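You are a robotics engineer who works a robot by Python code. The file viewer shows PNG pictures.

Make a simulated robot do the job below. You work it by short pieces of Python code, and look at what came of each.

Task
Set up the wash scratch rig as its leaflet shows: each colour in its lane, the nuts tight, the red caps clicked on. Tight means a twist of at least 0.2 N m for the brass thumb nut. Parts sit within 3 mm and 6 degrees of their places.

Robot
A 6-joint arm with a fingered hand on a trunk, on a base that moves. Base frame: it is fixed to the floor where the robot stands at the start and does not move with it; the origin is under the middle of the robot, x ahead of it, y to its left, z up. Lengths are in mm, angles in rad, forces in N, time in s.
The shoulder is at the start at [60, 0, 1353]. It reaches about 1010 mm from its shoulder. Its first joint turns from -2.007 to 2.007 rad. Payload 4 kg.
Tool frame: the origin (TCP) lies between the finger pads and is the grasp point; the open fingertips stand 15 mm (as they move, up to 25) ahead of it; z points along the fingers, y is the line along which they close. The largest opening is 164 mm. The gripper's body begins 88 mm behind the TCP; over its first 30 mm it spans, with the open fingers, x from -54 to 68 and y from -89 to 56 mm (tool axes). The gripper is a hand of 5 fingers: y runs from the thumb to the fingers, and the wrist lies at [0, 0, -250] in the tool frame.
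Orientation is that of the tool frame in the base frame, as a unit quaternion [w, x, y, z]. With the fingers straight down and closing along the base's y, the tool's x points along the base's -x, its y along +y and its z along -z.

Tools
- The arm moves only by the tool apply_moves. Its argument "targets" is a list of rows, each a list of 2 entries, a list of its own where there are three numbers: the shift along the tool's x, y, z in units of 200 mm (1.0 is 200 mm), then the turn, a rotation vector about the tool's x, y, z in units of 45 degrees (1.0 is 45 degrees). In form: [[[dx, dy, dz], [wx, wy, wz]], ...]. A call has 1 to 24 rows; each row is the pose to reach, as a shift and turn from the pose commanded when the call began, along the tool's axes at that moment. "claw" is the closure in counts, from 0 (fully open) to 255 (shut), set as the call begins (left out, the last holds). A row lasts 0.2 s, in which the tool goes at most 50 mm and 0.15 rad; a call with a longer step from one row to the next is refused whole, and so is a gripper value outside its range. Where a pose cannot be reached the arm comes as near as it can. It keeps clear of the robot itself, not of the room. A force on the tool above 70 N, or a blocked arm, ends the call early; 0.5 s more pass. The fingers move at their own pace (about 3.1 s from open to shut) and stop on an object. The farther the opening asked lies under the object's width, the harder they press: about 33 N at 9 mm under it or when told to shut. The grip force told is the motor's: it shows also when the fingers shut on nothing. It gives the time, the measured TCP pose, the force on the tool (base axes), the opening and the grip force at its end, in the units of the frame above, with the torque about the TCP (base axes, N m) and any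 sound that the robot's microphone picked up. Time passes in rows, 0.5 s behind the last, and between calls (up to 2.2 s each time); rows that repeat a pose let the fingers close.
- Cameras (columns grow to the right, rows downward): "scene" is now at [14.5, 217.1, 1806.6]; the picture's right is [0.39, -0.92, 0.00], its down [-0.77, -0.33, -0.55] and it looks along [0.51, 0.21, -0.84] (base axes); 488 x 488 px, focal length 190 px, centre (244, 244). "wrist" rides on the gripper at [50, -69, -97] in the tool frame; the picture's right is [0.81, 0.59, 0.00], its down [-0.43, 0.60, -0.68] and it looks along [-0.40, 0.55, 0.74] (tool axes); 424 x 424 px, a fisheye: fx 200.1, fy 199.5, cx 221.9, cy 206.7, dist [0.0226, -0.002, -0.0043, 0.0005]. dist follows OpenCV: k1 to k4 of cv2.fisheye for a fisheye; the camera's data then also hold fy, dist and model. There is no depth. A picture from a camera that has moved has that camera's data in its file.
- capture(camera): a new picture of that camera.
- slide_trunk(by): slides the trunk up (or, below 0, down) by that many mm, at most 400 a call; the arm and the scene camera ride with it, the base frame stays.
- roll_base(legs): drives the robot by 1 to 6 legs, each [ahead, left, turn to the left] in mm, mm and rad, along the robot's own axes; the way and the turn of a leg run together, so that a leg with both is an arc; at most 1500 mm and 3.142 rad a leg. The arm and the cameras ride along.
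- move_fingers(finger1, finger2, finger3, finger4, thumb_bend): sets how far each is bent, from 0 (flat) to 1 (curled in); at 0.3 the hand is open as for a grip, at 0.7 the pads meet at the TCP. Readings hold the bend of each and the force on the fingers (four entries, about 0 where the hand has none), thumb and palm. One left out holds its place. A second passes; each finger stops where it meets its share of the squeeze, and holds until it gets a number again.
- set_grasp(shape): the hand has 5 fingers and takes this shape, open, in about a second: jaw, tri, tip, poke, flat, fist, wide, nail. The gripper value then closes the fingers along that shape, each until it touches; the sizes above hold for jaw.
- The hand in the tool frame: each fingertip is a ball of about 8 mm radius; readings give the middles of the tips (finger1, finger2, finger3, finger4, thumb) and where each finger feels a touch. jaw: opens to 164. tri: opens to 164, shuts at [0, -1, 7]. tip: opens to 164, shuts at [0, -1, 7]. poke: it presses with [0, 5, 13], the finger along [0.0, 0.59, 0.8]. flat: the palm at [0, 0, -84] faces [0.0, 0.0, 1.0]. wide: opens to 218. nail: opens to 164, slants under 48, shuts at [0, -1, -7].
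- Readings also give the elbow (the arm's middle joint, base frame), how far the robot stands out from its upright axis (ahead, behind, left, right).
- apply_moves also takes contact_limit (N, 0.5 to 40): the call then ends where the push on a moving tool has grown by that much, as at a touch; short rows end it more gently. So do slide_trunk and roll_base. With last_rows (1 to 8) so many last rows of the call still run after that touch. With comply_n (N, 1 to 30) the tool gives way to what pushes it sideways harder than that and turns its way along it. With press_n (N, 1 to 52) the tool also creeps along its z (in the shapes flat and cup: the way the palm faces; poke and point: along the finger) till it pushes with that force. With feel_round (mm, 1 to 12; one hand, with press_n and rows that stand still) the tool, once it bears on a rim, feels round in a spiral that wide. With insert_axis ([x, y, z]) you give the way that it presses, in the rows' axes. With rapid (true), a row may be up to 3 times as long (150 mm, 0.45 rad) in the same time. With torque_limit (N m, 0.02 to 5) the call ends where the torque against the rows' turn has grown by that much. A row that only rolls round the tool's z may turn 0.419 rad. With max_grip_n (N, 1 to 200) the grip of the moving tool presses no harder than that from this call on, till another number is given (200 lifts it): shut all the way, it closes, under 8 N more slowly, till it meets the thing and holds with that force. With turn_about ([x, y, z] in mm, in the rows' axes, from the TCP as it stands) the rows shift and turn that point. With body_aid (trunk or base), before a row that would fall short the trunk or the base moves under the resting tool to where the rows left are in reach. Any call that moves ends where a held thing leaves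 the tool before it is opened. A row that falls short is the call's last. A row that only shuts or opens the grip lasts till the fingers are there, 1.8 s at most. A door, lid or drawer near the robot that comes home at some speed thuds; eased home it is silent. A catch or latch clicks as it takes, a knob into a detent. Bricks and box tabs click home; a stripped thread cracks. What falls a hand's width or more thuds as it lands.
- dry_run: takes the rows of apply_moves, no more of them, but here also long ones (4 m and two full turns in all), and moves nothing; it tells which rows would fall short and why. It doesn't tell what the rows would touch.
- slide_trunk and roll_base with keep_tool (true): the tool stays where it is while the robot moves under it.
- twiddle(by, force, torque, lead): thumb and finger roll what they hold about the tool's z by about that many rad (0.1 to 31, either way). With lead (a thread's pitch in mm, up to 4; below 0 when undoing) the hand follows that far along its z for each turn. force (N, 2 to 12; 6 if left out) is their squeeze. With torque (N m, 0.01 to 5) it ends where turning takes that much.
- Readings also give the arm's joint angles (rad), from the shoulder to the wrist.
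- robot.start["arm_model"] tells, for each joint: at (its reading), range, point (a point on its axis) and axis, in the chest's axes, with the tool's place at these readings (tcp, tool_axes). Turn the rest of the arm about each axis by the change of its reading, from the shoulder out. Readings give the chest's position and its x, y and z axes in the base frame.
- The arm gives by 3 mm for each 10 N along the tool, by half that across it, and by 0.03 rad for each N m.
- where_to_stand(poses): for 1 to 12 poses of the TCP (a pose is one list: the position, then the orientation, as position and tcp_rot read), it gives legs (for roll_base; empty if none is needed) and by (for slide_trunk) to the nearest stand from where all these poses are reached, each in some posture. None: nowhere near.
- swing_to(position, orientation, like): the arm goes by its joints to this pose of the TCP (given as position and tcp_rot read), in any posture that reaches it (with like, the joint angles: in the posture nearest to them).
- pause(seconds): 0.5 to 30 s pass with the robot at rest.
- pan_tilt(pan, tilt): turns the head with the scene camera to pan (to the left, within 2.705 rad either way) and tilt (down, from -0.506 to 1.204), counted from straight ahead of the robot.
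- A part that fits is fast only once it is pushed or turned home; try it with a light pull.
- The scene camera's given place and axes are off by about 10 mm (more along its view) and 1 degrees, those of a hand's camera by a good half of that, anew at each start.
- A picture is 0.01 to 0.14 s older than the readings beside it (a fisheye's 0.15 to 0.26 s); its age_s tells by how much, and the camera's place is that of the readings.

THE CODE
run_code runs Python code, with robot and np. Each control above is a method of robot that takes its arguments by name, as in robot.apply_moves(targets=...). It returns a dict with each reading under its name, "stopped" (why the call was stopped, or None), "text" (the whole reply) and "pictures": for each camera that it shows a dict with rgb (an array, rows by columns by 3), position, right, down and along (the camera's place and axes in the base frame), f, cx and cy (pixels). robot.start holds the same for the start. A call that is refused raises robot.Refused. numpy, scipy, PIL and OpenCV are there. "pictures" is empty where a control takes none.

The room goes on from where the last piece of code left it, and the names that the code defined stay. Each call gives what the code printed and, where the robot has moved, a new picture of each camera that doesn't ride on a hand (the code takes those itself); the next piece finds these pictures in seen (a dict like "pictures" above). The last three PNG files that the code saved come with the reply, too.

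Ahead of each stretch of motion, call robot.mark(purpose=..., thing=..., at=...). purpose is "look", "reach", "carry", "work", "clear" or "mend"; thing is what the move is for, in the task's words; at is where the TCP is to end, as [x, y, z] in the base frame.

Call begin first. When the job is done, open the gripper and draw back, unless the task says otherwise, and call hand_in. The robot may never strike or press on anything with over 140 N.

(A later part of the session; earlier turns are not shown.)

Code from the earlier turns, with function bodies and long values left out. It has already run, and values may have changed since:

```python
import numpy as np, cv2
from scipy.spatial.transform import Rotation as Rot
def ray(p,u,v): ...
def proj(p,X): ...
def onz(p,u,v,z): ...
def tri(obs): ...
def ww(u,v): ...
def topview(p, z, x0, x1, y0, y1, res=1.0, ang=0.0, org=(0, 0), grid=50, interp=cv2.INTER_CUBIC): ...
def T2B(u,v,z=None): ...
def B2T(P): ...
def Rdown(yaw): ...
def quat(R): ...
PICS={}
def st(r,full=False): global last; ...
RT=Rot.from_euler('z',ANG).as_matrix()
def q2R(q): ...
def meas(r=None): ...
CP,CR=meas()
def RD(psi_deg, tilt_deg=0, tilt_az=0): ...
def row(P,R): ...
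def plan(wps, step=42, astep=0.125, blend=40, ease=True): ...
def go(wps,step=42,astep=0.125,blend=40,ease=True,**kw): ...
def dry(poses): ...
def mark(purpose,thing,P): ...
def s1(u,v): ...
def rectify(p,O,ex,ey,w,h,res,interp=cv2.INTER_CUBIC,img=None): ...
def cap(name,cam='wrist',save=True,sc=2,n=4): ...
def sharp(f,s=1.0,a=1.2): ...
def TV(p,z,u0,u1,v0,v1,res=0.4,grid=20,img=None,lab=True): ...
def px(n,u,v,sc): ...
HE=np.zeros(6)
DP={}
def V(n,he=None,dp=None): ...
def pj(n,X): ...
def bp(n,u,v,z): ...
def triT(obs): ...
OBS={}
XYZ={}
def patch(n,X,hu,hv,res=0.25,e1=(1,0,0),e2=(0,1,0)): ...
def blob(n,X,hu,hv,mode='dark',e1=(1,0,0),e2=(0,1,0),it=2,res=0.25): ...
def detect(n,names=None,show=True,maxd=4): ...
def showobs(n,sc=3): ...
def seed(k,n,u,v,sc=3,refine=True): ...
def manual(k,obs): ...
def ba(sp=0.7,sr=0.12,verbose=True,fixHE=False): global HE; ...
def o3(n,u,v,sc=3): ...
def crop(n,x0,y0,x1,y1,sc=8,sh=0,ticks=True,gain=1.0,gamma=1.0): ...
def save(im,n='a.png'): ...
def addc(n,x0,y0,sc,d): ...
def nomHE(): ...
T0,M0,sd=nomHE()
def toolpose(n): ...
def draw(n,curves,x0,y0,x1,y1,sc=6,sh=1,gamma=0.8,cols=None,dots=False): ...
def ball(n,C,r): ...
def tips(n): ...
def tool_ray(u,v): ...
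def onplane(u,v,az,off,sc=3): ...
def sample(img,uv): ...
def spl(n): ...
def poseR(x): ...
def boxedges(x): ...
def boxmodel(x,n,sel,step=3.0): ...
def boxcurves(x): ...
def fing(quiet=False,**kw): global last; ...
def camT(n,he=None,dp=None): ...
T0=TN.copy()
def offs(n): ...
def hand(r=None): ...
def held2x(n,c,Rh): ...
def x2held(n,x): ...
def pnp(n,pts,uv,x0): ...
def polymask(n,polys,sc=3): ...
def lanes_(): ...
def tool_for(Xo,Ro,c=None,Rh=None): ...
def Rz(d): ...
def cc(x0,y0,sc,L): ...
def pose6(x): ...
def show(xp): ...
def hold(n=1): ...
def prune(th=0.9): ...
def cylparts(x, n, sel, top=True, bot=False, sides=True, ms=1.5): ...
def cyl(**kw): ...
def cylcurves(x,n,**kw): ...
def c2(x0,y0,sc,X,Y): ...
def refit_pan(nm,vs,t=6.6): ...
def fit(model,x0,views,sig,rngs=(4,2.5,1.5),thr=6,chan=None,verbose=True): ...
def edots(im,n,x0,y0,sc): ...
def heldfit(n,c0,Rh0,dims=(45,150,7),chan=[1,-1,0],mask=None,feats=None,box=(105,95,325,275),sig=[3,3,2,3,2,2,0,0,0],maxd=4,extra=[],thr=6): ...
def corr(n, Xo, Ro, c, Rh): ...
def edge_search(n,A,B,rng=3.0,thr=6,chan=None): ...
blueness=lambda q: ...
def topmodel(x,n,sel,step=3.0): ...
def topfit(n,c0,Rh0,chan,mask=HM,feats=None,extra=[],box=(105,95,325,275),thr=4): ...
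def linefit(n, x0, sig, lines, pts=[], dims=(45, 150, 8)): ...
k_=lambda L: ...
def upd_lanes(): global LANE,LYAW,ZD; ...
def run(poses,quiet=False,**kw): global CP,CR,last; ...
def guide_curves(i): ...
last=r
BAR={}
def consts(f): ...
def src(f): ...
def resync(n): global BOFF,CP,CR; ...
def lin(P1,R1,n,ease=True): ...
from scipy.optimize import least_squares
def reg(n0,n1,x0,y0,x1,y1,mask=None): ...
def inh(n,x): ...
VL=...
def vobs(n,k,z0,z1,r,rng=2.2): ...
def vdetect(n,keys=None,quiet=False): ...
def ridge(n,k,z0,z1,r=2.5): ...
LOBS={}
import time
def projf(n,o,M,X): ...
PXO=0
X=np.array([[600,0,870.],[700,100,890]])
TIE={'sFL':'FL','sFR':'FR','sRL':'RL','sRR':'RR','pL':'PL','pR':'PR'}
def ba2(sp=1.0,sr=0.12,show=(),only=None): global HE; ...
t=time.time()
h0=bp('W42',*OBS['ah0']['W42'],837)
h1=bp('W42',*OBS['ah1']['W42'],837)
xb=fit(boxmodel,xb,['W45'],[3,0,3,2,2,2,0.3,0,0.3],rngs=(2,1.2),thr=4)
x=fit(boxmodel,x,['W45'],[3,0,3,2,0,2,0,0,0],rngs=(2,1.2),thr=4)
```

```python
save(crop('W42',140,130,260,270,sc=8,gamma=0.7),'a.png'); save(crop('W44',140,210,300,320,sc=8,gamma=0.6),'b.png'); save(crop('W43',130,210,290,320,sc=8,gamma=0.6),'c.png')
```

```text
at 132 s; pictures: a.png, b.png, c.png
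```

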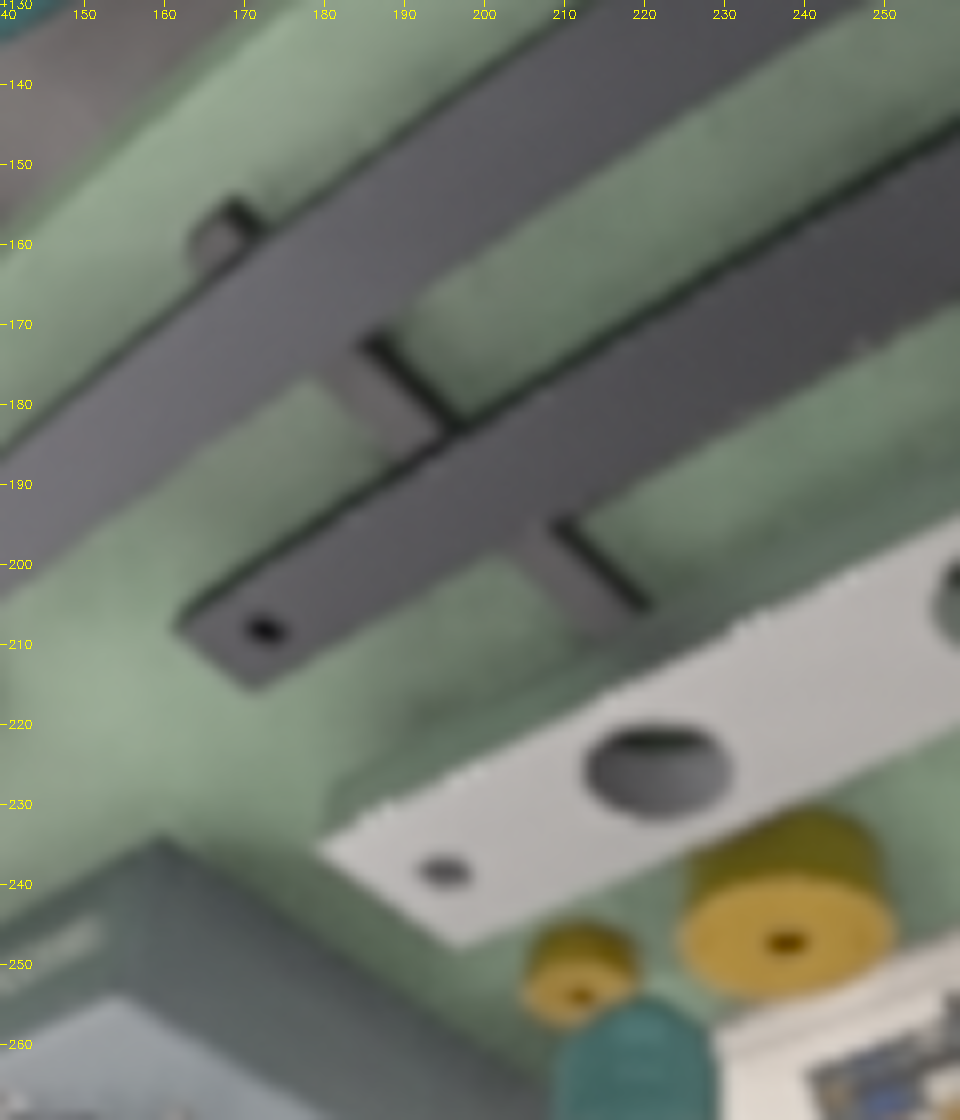

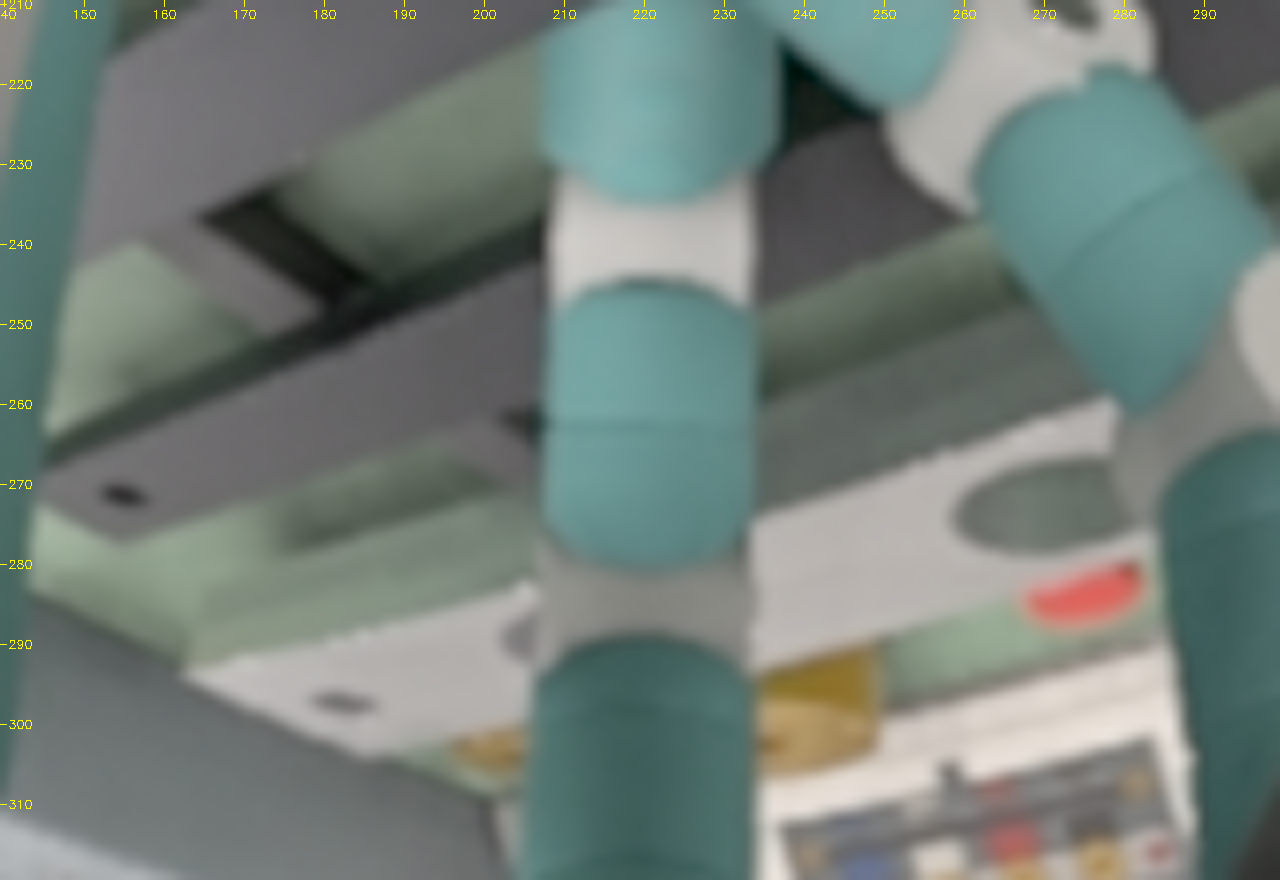

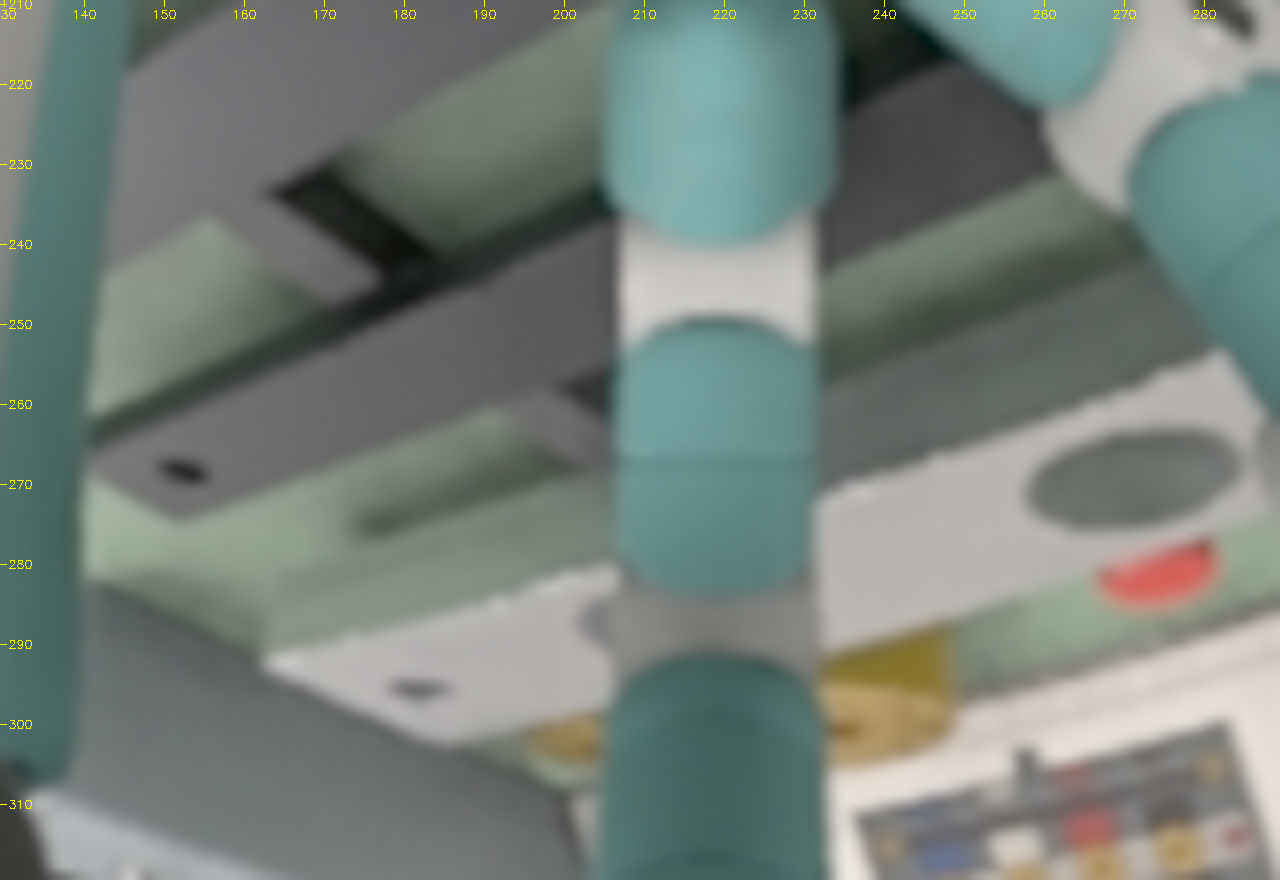

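```python
print({k:(XYZ[k],list(OBS[k])) for k in ['bh0','bh1','bh2','bh3','w3','w2','w1'] if k in XYZ})
def circ_pts(c,r,N=36):
    a=np.linspace(0,2*np.pi,N,endpoint=False); A=np.c_[c[0]+r*np.cos(a),c[1]+r*np.sin(a),np.full(N,c[2])]; B=np.c_[c[0]+r*np.cos(a+.02),c[1]+r*np.sin(a+.02),np.full(N,c[2])]; return A,B
def bridgemodel(x,n,sel):
    # x: centre(3),yaw,pitch,roll,width,len,thick,r_big,r_small ; top outline + hole rims
    C,R=boxedges(x[:9]); c=x[:3]; A=[];B=[]
    for i in range(4):
        P0,P1=C[i],C[(i+1)%4]; m=8 if i%2==0 else 80
        if (np.linalg.norm(P0-P1)>100)!=(m==80): m=88-m
        w=np.linspace(0.04 if m==80 else .12,0.96 if m==80 else .88,m)[:,None]; A.append(P0*(1-w)+P1*w); B.append(P0*(1-w-.002)+P1*(w+.002))
    for s,r in [(-155,x[10]),(-105,x[9]),(-35,x[9]),(35,x[9]),(105,x[9]),(155,x[10])]:
        a,b=circ_pts([0,s,0],r,30 if r>8 else 14); A.append(c+a@R.T);B.append(c+b@R.T)
    A=np.vstack(A);B=np.vstack(B)
    if sel is None: return np.arange(len(A))
    return A[sel],B[sel]
xbr=np.r_[BAR['b'],12.5,5.5]
xbr=fit(bridgemodel,xbr,['W42'],[3,3,0.5,2,0,0,1,2,0,1,1],rngs=(3,2,1.2),thr=6)
im=draw('W42',[],150,110,424,270,sc=4); edots(im,'W42',150,110,4); save(im,'a.png')
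print(PICS['W42']['mask'].mean())
```

```text
{'bh0': (array([553.16, 192.65, 844.87]), ['W3', 'W11', 'W32', 'W42', 'W36', 'W43', 'W44']), 'bh1': (array([552.37, 242.34, 846.38]), ['W3']), 'bh2': (array([551.73, 313.22, 845.28]), ['W3', 'W43']), 'w3': (array([614.82, 468.65, 839.91]), ['W2', 'W44']), 'w2': (array([608.67, 369.2 , 839.82]), ['W3', 'W2', 'W42']), 'w1': (array([616.94, 228.04, 838.82]), ['W3', 'W2', 'W11', 'W42'])}
x [551.89 348.   845.44   0.32   0.     0.    41.21 341.06  15.55  13.14
   4.75] sd [0.29 0.17 0.3  0.08 0.   0.   0.23 0.98 0.   0.11 0.32] [('W42', 221, 0.08)]
0.2640730687077252
at 132 s; pictures: a.png
```

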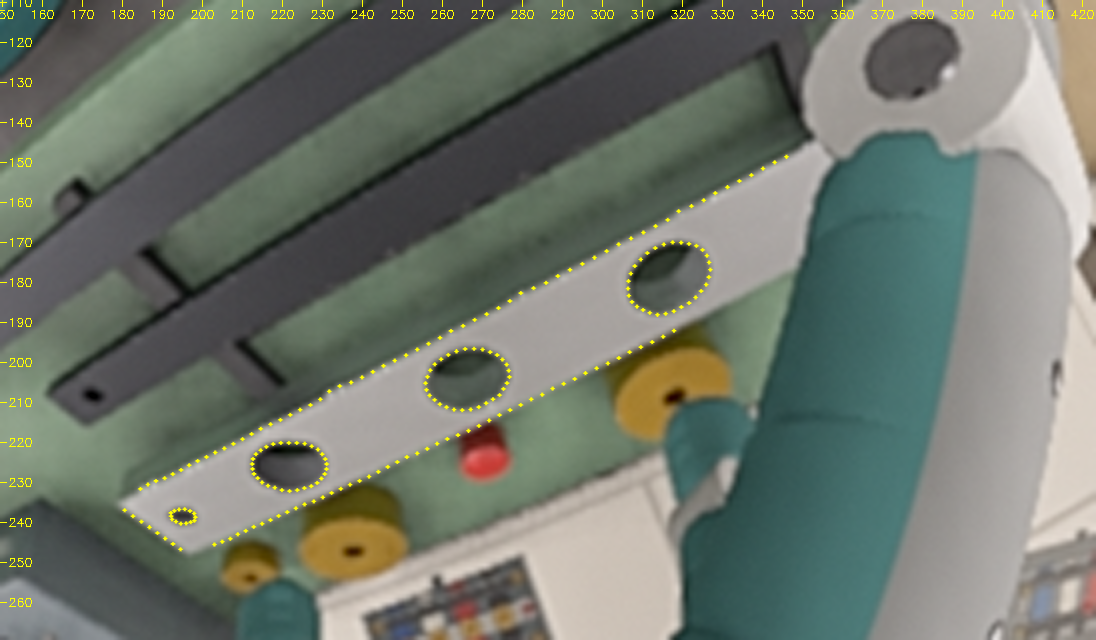

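```python
PICS['W44']['mask']=polymask('W44',[[(180,880),(340,500),(420,430),(560,450),(660,470),(665,540),(600,590),(475,615),(440,930),(400,1050),(180,1050)],[(980,130),(1150,130),(1160,330),(1200,500),(1185,700),(1160,930),(880,930),(970,480),(965,400)],[(612,625),(700,590),(770,555),(870,640),(960,750),(950,930),(850,930),(830,790),(770,700),(712,680),(712,1000),(612,1000)]])
PICS['W43']['mask']=polymask('W43',[[(180,880),(320,480),(400,410),(560,430),(640,440),(645,520),(580,570),(455,600),(430,930),(400,1050),(180,1050)],[(1070,90),(1200,130),(1260,330),(1272,500),(1230,600),(1170,930),(880,930),(1040,480),(1035,380)],[(610,610),(700,600),(715,560),(790,545),(890,640),(990,720),(950,930),(868,930),(855,790),(780,700),(706,690),(706,1000),(610,1000)]])
ims=[]
for n in ('W43','W44'):
    for sg in ([3,3,3,0.12,0.12,0.12,0,0,0,0,0],[3,3,3,1,0,0,0,0,0,0,0]):
        x=fit(bridgemodel,xbr,[n],sg,rngs=(3,2,1.2),thr=6,verbose=False); print(n,x[:6]-xbr[:6],fit.sd[:6])
    im=draw(n,[],150,170,424,320,sc=4); edots(im,n,150,170,4); ims.append(im)
save(np.vstack(ims),'a.png')
```

```text
W43 [-1.19  0.59  0.44  0.    0.03  0.11] [0.3  0.19 0.17 0.1  0.11 0.06]
W43 [-1.05  0.7   0.35 -0.15  0.    0.  ] [0.33 0.2  0.17 0.12 0.   0.  ]
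W44 [-0.22  0.2   0.26 -0.01  0.01  0.11] [0.25 0.17 0.14 0.1  0.11 0.06]
W44 [-0.08  0.41  0.18 -0.21  0.    0.  ] [0.25 0.16 0.14 0.08 0.   0.  ]
at 132 s; pictures: a.png
```

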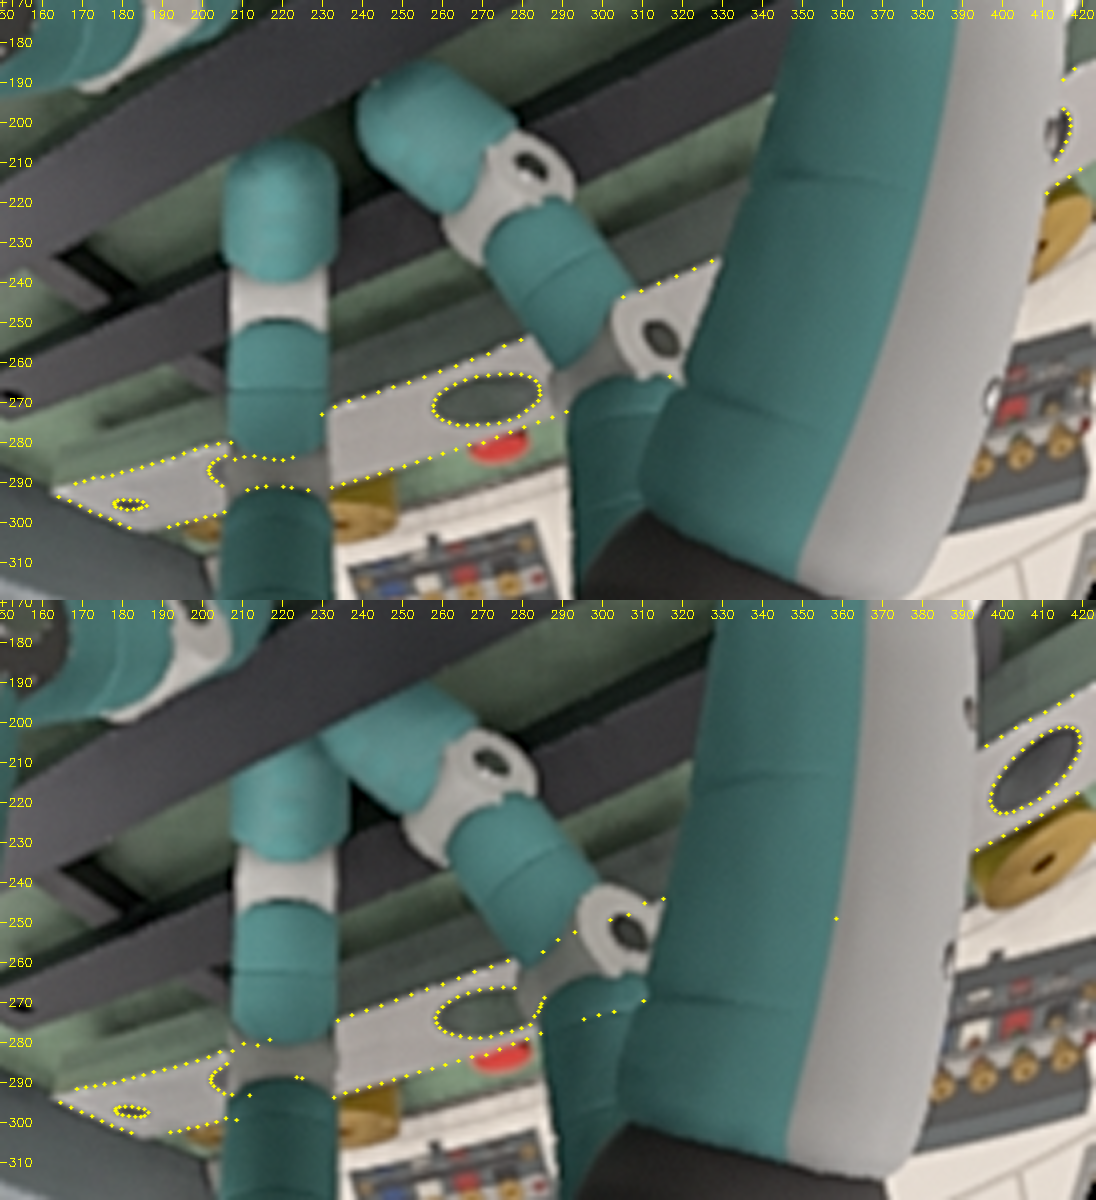

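```python
resync('W45')
cB=np.array([-0.7,-2.5,2.3])
FC=(VL['FL']+VL['FR'])/2
Rn=Rot.from_rotvec(np.radians([-0.7,-0.3,0.82])).as_matrix()@CR
Pn=np.r_[FC,897.5+8+2.5]-Rn@cB
print(Pn)
r=run(lin(Pn,Rn,3))
cap('W46',sc=3)
def rigfix(n,prev,keys=('st2','lab1','nA','nB','c1'),extra=('nC','bolt')):
    DP[n]=DP[prev].copy()
    got=detect(n,names=list(keys),maxd=5); 
    for k in ['FL','FR','RL','RR']:
        for j,(z0,z1) in enumerate([(871,881),(883,893)]):
            if (prev,k,j) in LOBS:
                b=ridge(n,k,z0,z1)
                if b is not None: LOBS[(n,k,j)]=b; got.append(k)
    print(got)
rigfix('W46','W45')
def solve1(n,sp=2.5,sr=0.15):
    ks=[k for k in OBS if n in OBS[k] and k in XYZ and len(OBS[k])>=3]; lo=[(q[1],)+LOBS[q][:3] for q in LOBS if q[0]==n]
    X=np.array([XYZ[k] for k in ks]).reshape(-1,3); ob=np.array([OBS[k][n] for k in ks]).reshape(-1,2)
    S=np.array([1,1,1,.01,.01,.01])
    def res(d,parts=False):
        o,M=camT(n,HE,d*S); r=[((projf(n,o,M,X)-ob)/.25).ravel()]
        if lo: r.append(((projf(n,o,M,np.array([[*VL[q[0]],q[3]] for q in lo]))-np.array([q[1] for q in lo]))*np.array([q[2] for q in lo])).sum(1)/.3)
        rr=np.concatenate(r)
        if parts: return rr*.25
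        rr=np.sign(rr)*np.sqrt(8*(np.sqrt(1+rr**2/4)-1))
        return np.r_[rr,d[:3]/sp,d[3:]*.01/np.radians(sr)]
    s=least_squares(res,DP.get(n,np.zeros(6))/S); DP[n]=s.x*S
    sd=np.sqrt(np.diag(np.linalg.inv(s.jac.T@s.jac)))
    rr=res(s.x,True); m=2*len(ks)
    P,R=toolpose(n)
    print(n,'TCP',P,'rot',np.degrees(Rot.from_matrix(R@PICS[n]['cr'].T).as_rotvec()),'off',P-PICS[n]['cp'],'sd',sd[:3],'res',{k:round(float(np.linalg.norm(e)),1) for k,e in zip(ks,rr[:m].reshape(-1,2))},[(q[0],round(float(e),1)) for q,e in zip(lo,rr[m:])])
solve1('W45'); solve1('W46')
PICS['W46']['mask']=PICS['W45']['mask']
def barfit(n,roll=None,c=None):
    P,R=toolpose(n); c=cB if c is None else c
    x=np.r_[P+R@c,0.3,0,0.3 if roll is None else roll,19.6,340,7.85]
    x=fit(boxmodel,x,[n],[3,0,0.5,2,0,2 if roll is None else 0,0.3,0,0],rngs=(3,2,1.2),thr=4); print('  inhand',inh(n,x)); return x
x=barfit('W46'); x=barfit('W46',0); x=barfit('W45',0.7)
```

```text
resync [569.67 -52.7  916.34] BOFF [ 0.71 -3.44  0.36]
[570.75 -52.17 910.29]
t 132.7  pos [571.62 -52.47 908.9 ] err [ 0.87 -0.29 -1.39] rerr [-0.21  0.01 -0.38] F [ 1.22  0.09 -1.7 ] Tq [-0.01 -0.02  0.  ] w 19.9 gf 21.3
   ['touch: [-, [9.3, 6.9, 6.3], [-9.1, 6.8, 6.1], -, [-0.6, -12.2, 6.0]]']
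['st2', 'lab1', 'nA', 'nB', 'c1', 'FL', 'RL', 'RL', 'RR', 'RR']
W45 TCP [569.63 -52.65 916.35] rot [0.32 0.35 0.15] off [-1.27 -0.45 -0.65] sd [0.15 0.16 0.24] res {'st2': 0.1, 'lab1': 0.1, 'nA': 0.1, 'nB': 0.2, 'c1': 0.1, 'nC': 0.2, 'bolt': 0.2} [('FL', 0.3), ('RL', 0.2), ('RL', 0.1), ('RR', -0.8), ('RR', -0.7)]
W46 TCP [571.45 -52.66 909.8 ] rot [-0.13  0.01 -0.32] off [ 0.69 -0.48 -0.49] sd [0.15 0.16 0.28] res {'st2': 0.1, 'lab1': 0.3, 'nA': 0.2, 'nB': 0.3, 'c1': 0.1} [('FL', 0.2), ('RL', 0.2), ('RL', 0.1), ('RR', -0.9), ('RR', -0.7)]
x [569.01 -53.43 907.42   0.59   0.     0.43  19.46 340.     7.85] sd [0.32 0.   0.47 0.32 0.   0.46 0.18 0.   0.  ] [('W46', 65, 0.08)]
  inhand (array([-0.7 , -2.44,  2.39]), array([ 0.51, -0.92]))
x [568.93 -53.43 907.49   0.29   0.     0.    19.57 340.     7.85] sd [0.31 0.   0.47 0.06 0.   0.   0.15 0.   0.  ] [('W46', 64, 0.09)]
  inhand (array([-0.7 , -2.53,  2.33]), array([ 0.81, -0.49]))
x [567.09 -53.37 914.1   -0.34   0.     0.7   19.66 340.     7.85] sd [0.31 0.   0.47 0.06 0.   0.   0.15 0.   0.  ] [('W45', 66, 0.07)]
  inhand (array([-0.7 , -2.54,  2.26]), array([ 0.94, -0.38]))
at 133 s; pictures: scene, W46.png
```

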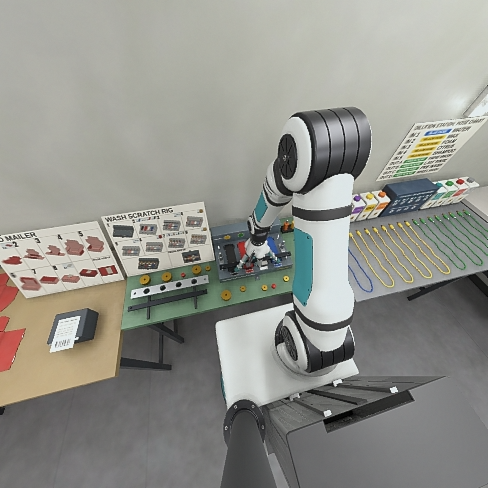

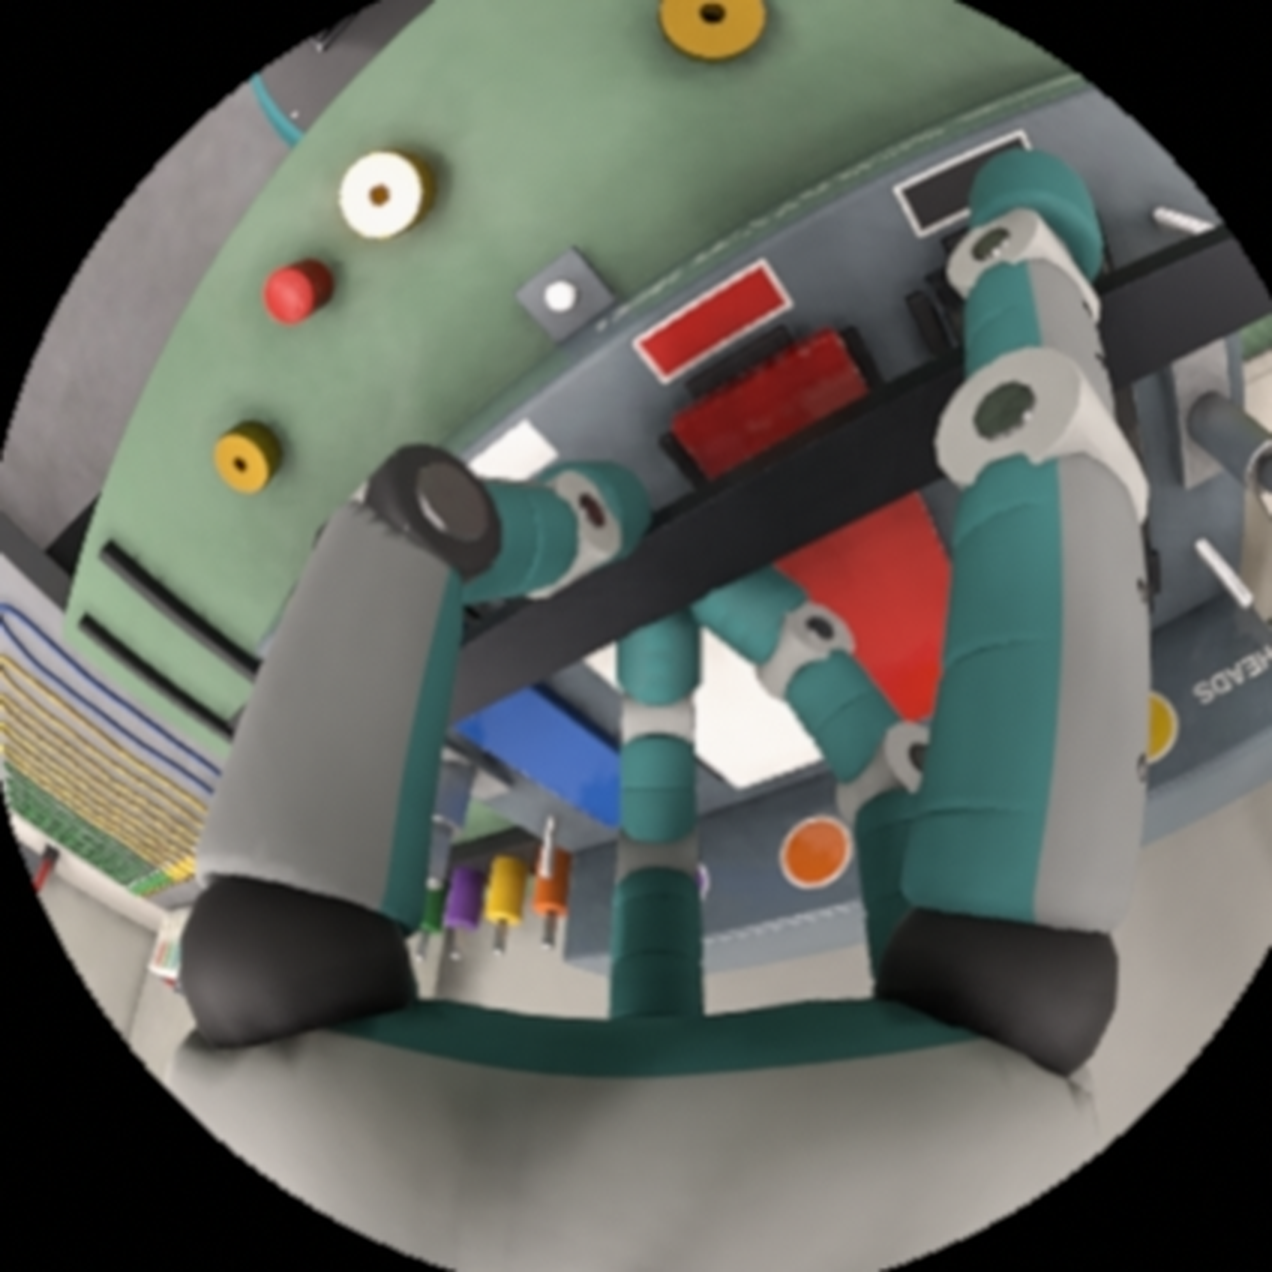

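```python
resync('W46')
P1=CP+[-0.65,0.45,-0.7]
ps=[(P1,CR.copy())]+[(P1+[0,0,-z],CR.copy()) for z in (1.5,3,4.5,6,7.5)]
r=run(ps,contact_limit=4)
def force(n=None):
    print('F',RT.T@np.array(last['ft_force']),'T',RT.T@np.array(last['wrist_torque']))
cap('W47',sc=3); rigfix('W47','W46'); solve1('W47'); PICS['W47']['mask']=PICS['W45']['mask']
x=barfit('W47'); x=barfit('W47',0)
```

```text
resync [571.45 -52.66 909.8 ] BOFF [ 0.18  0.19 -0.9 ]
t 134.4 STOP pos [571.15 -51.49 905.3 ] err [ 0.36  0.71 -0.9 ] rerr [-0.07 -0.   -0.06] F [-0.42  1.64 -0.5 ] Tq [ 0.01 -0.01 -0.03] w 20.4 gf 21.8
   ['touch: [-, [8.8, 7.0, 5.4], [-8.9, 7.8, 6.1], -, [-0.9, -13.5, 5.8]]', "stopped in row 6: the force on the tool changed by as much as was asked; the commanded pose now lies on the row's line, as far along as the tool got"]
['st2', 'lab1', 'nA', 'nB', 'c1', 'RL', 'RL', 'RR', 'RR']
W47 TCP [571.   -52.55 905.59] rot [ 0.02 -0.08 -0.03] off [ 0.21 -0.34 -0.62] sd [0.16 0.16 0.28] res {'st2': 0.1, 'lab1': 0.3, 'nA': 0.2, 'nB': 0.4, 'c1': 0.2} [('RL', 0.2), ('RL', 0.2), ('RR', -0.8), ('RR', -0.8)]
x [568.55 -53.32 903.26   0.58   0.     0.3   19.56 340.     7.85] sd [0.32 0.   0.47 0.33 0.   0.49 0.18 0.   0.  ] [('W47', 60, 0.1)]
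  inhand (array([-0.7 , -2.47,  2.33]), array([ 0.49, -0.78]))
x [568.5  -53.32 903.3    0.38   0.     0.    19.62 340.     7.85] sd [0.31 0.   0.47 0.07 0.   0.   0.15 0.   0.  ] [('W47', 60, 0.08)]
  inhand (array([-0.7 , -2.52,  2.29]), array([ 0.69, -0.48]))
at 134 s; pictures: scene, W47.png
```

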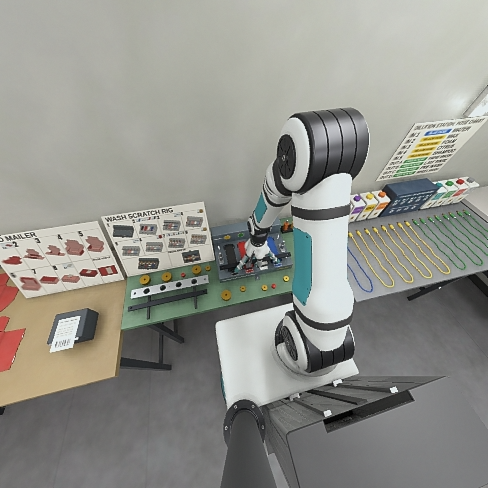

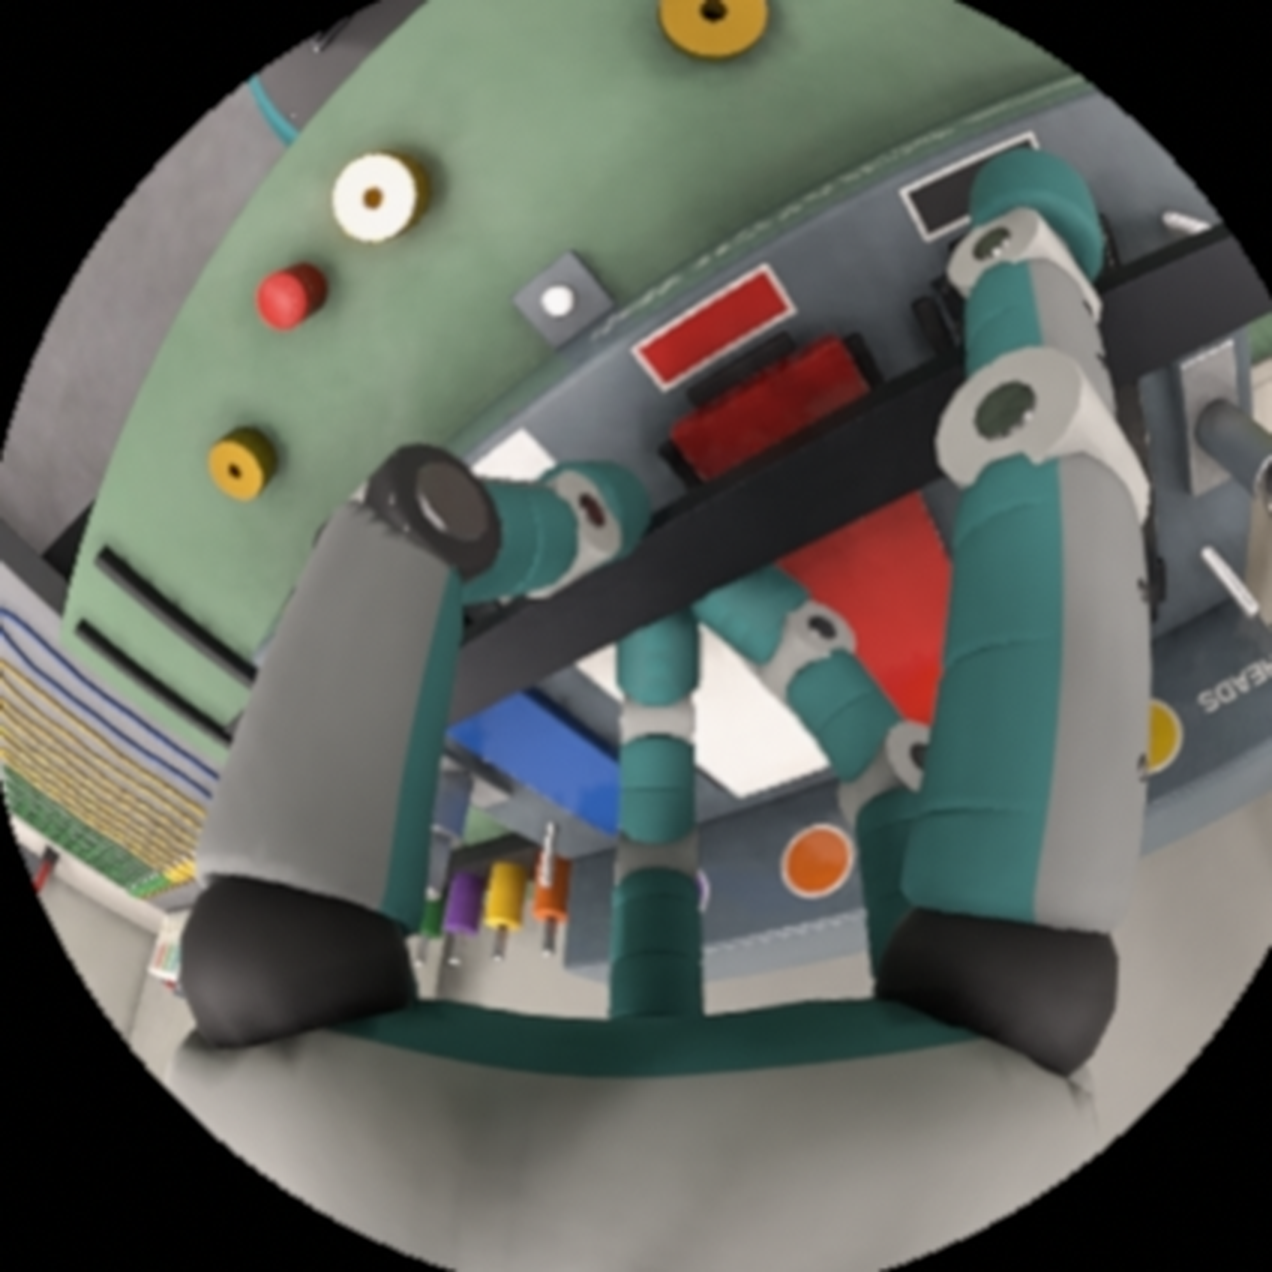

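```python
resync('W47')
r=run(hold(3),press_n=4,feel_round=3)
cap('W48',sc=3); rigfix('W48','W47'); solve1('W48'); PICS['W48']['mask']=PICS['W45']['mask']
x=barfit('W48')
```

```text
resync [571.   -52.55 905.59] BOFF [ 0.15  1.06 -0.29]
t 139.4 STOP pos [570.61 -51.63 888.1 ] err [ 0.15  1.06 -0.29] rerr [-0.08 -0.18 -0.24] F [0.25 0.43 0.9 ] Tq [ 0.   -0.04 -0.02] w 20.4 gf 21.9
   ['mean force: [-0.34, 0.89, 0.15]', 'touch: [-, [9.5, 6.5, 6.2], [-11.3, 6.6, 7.2], -, [0.4, -13.6, 6.5]]', 'the tool went since the first touch: [-0.4, 0.6, -17.6]', 'stopped in row 3: it sank and bears again, or is held from two sides; the commanded pose is now the measured one']
['st2', 'lab1', 'nA', 'nB', 'c1', 'RR', 'RR']
W48 TCP [571.32 -52.31 887.96] rot [-0.1  -0.41 -0.06] off [ 0.86  0.38 -0.43] sd [0.16 0.16 0.28] res {'st2': 0.4, 'lab1': 0.9, 'nA': 0.3, 'nB': 0.3, 'c1': 0.4} [('RR', -0.9), ('RR', -0.6)]
x [568.77 -53.08 885.57   0.5    0.     1.11  19.49 340.     7.85] sd [0.33 0.   0.47 0.37 0.   0.51 0.19 0.   0.  ] [('W48', 62, 0.18)]
  inhand (array([-0.7 , -2.58,  2.38]), array([ 0.53, -1.69]))
at 139 s; pictures: scene, W48.png
```

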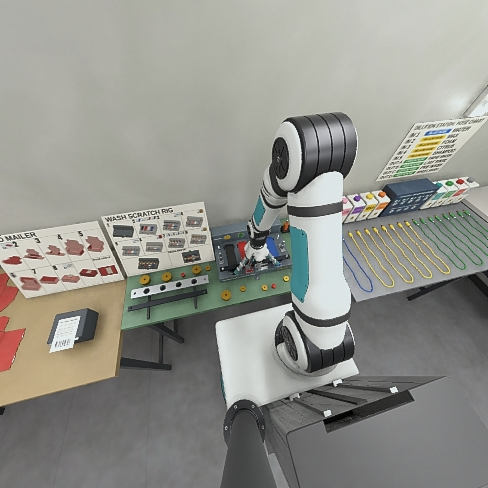

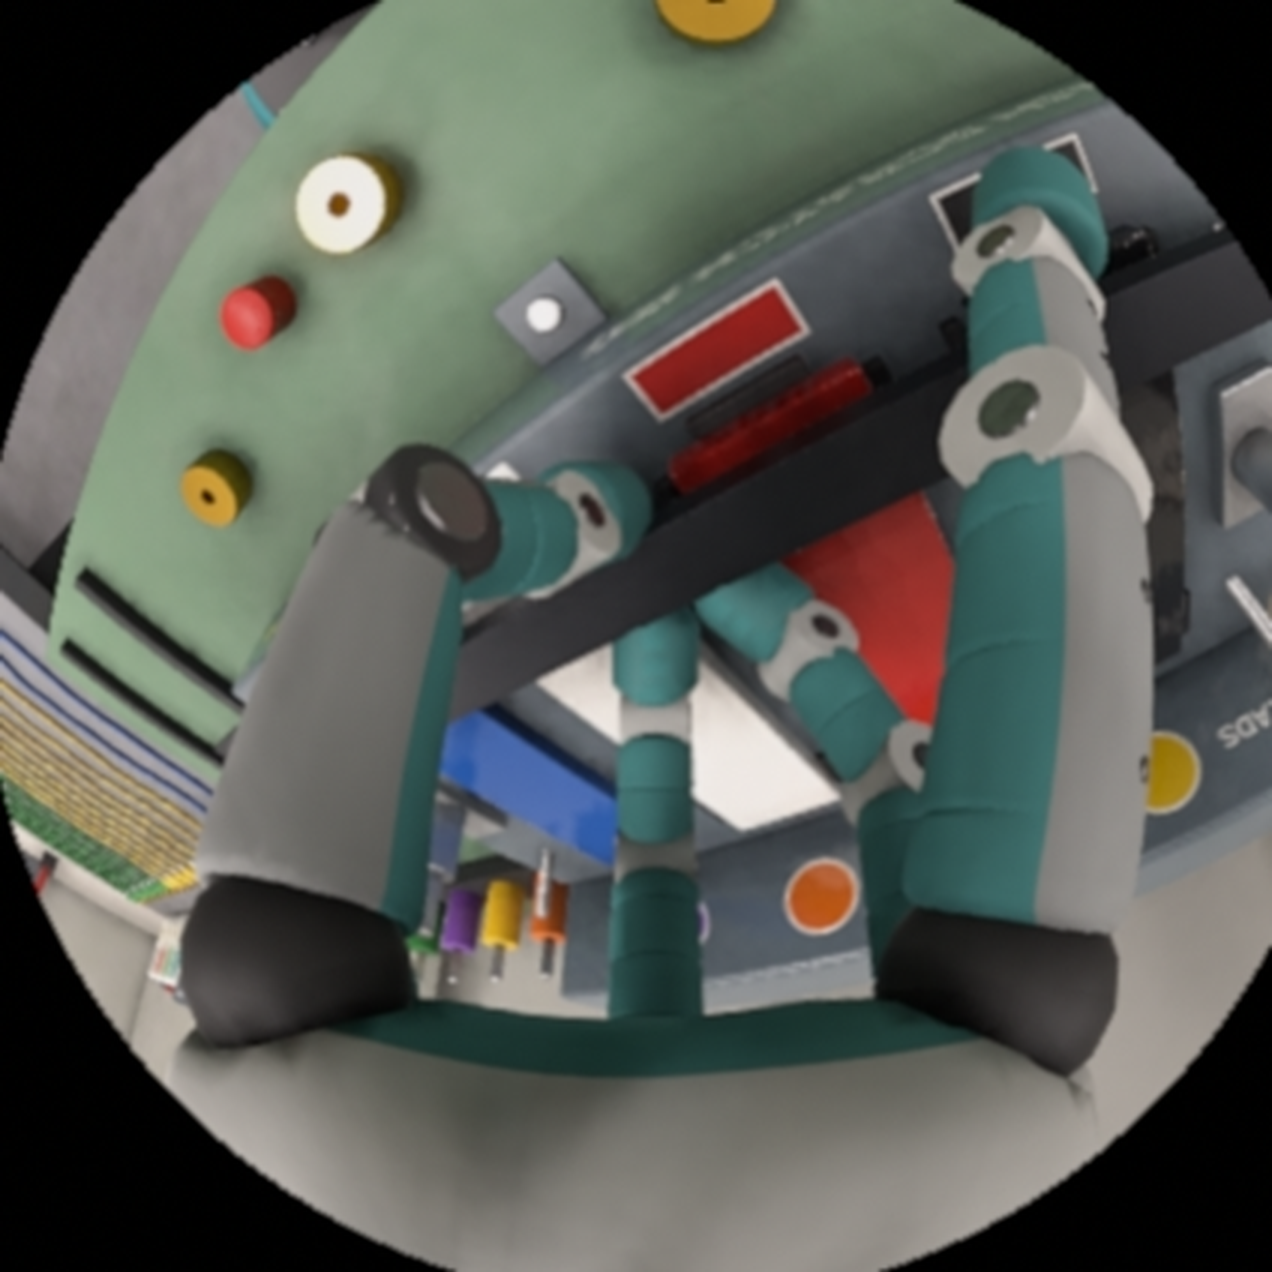

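```python
def rectfin(n,az,off=0,r0=-10,r1=90,z0=-100,z1=30,res=0.2):
    P,R=toolpose(n); e=np.array([np.cos(np.radians(az)),np.sin(np.radians(az)),0]); l=np.array([e[1],-e[0],0])
    if l@np.array([50,-69,0])<0: l=-l
    rr,zz=np.meshgrid(np.arange(r0,r1,res),np.arange(z0,z1,res))
    X=rr[...,None]*e+zz[...,None]*np.array([0,0,1.])+off*l
    uv=pj(n,P+X.reshape(-1,3)@R.T).reshape(*rr.shape,2).astype(np.float32)
    im=cv2.remap(PICS[n]['rgb'],uv[...,0],uv[...,1],cv2.INTER_CUBIC)
    for r_ in range(r0,r1,10):
        x=int((r_-r0)/res); cv2.line(im,(x,0),(x,im.shape[0]),(255,255,0),1); cv2.putText(im,str(r_),(x+2,12),0,0.4,(255,255,0),1)
    for z_ in range(z0,z1,10):
        y=int((z_-z0)/res); cv2.line(im,(0,y),(im.shape[1],y),(255,255,0),1); cv2.putText(im,str(z_),(2,y-2),0,0.4,(255,255,0),1)
    return im
save(np.hstack([rectfin('W43',54),rectfin('W43',54,9),rectfin('W45',54)]),'a.png')
```

```text
at 139 s; pictures: a.png
```

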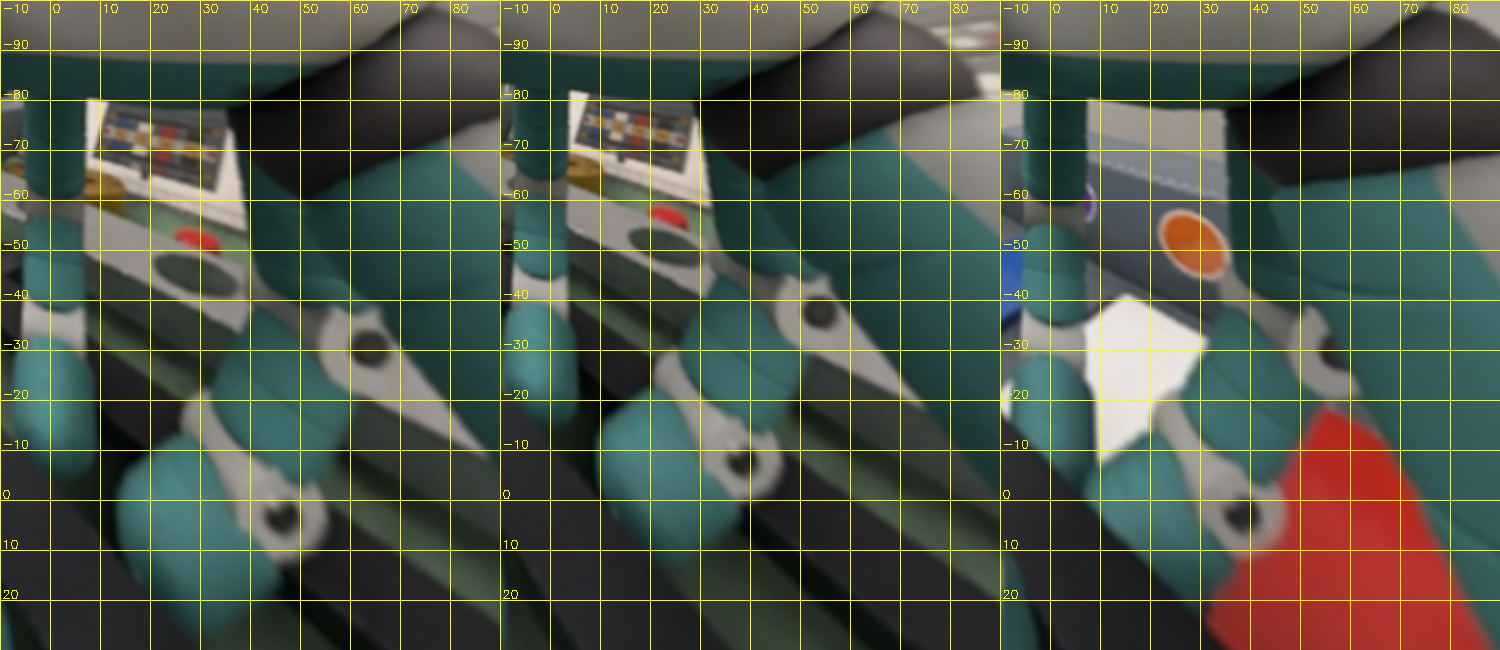

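```python
print(RD(0,10,0),RD(0,10,180))
def viewpix(P,R,X):
    Mc=M0@Rot.from_rotvec(HE[3:]).as_matrix(); tc=T0+M0@HE[:3]
    return projf('W45',P+R@tc,R@Mc,np.atleast_2d(np.asarray(X,float)))
Rt=RD(0.4,10,0)
if Rt[0,2]<0: Rt=RD(0.4,10,180)
print(Rt[:,2])
H=np.array([[495,205,837],[494,515,837]])
for P in [(478,360,930),(460,360,930),(450,360,920),(440,360,930),(450,340,940),(470,380,930),(450,380,930),(470,300,930)]:
    print(P,(viewpix(np.array(P,float),Rt,H)*3).round())
# hole size
def holemodel(x,n,sel):
    A,B=circ_pts(x[:3],x[3],20)
    if sel is None: return np.arange(len(A))
    return A[sel],B[sel]
m=PICS['W42']['mask']; PICS['W42']['mask']=None
for h in (h0,h1): fit(holemodel,np.r_[h,3.2],['W42'],[1,1,0,2],rngs=(1.5,1.),thr=4)
PICS['W42']['mask']=m
save(np.hstack([crop('W42',346,51,366,71,sc=24,gamma=.6),crop('W42',123,191,143,211,sc=24,gamma=.6)]),'a.png')
```

```text
[[ 0.    0.98  0.17]
 [ 1.    0.    0.  ]
 [ 0.    0.17 -0.98]] [[ 0.    0.98 -0.17]
 [ 1.    0.    0.  ]
 [ 0.   -0.17 -0.98]]
[ 0.17  0.   -0.98]
(478, 360, 930) [[ 389.  610.]
 [1060.  193.]]
(460, 360, 930) [[ 420.  628.]
 [1072.  239.]]
(450, 360, 920) [[ 433.  654.]
 [1095.  274.]]
(440, 360, 930) [[ 452.  647.]
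 [1083.  286.]]
(450, 340, 940) [[ 464.  604.]
 [1102.  234.]]
(470, 380, 930) [[ 380.  636.]
 [1020.  235.]]
(450, 380, 930) [[ 413.  654.]
 [1034.  284.]]
(470, 300, 930) [[ 486.  556.]
 [1185.  164.]]
x [449.79 167.74 837.     3.01] sd [0.3  0.35 0.   0.24] [('W42', 20, 0.12)]
x [447.51 477.83 837.     3.53] sd [0.22 0.23 0.   0.16] [('W42', 20, 0.02)]
at 139 s; pictures: a.png
```

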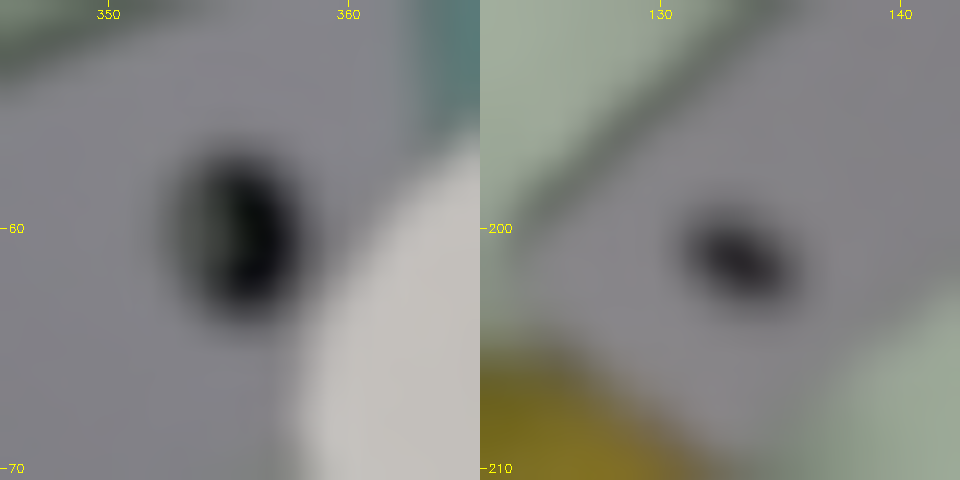

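```python
resync('W48')
mark('clear','clamp bar',CP+[0,0,40])
P0=CP.copy()
r=run([(P0+[0,0,0.5],CR.copy()),(P0+[0,0,1.5],CR.copy()),(P0+[0,0,3],CR.copy()),(P0+[0,0,8],CR.copy()),(P0+[0,0,20],CR.copy()),(P0+[-2,3,40],CR.copy())],claw=206)
cap('W49',sc=3); hand()
rigfix('W49','W45'); solve1('W49')
```

```text
resync [571.32 -52.31 887.96] BOFF [-0.71  0.68  0.14]
t 141.9  pos [569.8  -48.48 926.4 ] err [ 0.48  0.83 -1.56] rerr [ 0.02  0.23 -0.18] F [ 0.04 -0.72  0.  ] Tq [ 0.04 -0.01  0.01] w 30.7 gf 0.0
tips [[112.6, -36.3, -10.8], [14.4, 19.0, 7.2], [-13.4, 18.5, 5.6], [-112.4, -37.1, -11.3], [0.3, -24.5, 7.1]] bend [0.0, 0.62, 0.63, 0.0, 0.63] ff [0.0, 0.0, 0.1, 0.1, 0.0, 0.1]
['st2', 'lab1', 'nA', 'nB', 'c1', 'RR', 'RR']
W49 TCP [569.39 -48.27 925.79] rot [0.02 0.26 0.06] off [ 0.07  1.04 -2.17] sd [0.21 0.2  0.32] res {'st2': 0.3, 'lab1': 0.2, 'nA': 0.2, 'nB': 0.2, 'c1': 0.1} [('RR', -0.6), ('RR', -0.4)]
at 142 s; pictures: scene, W49.png
```

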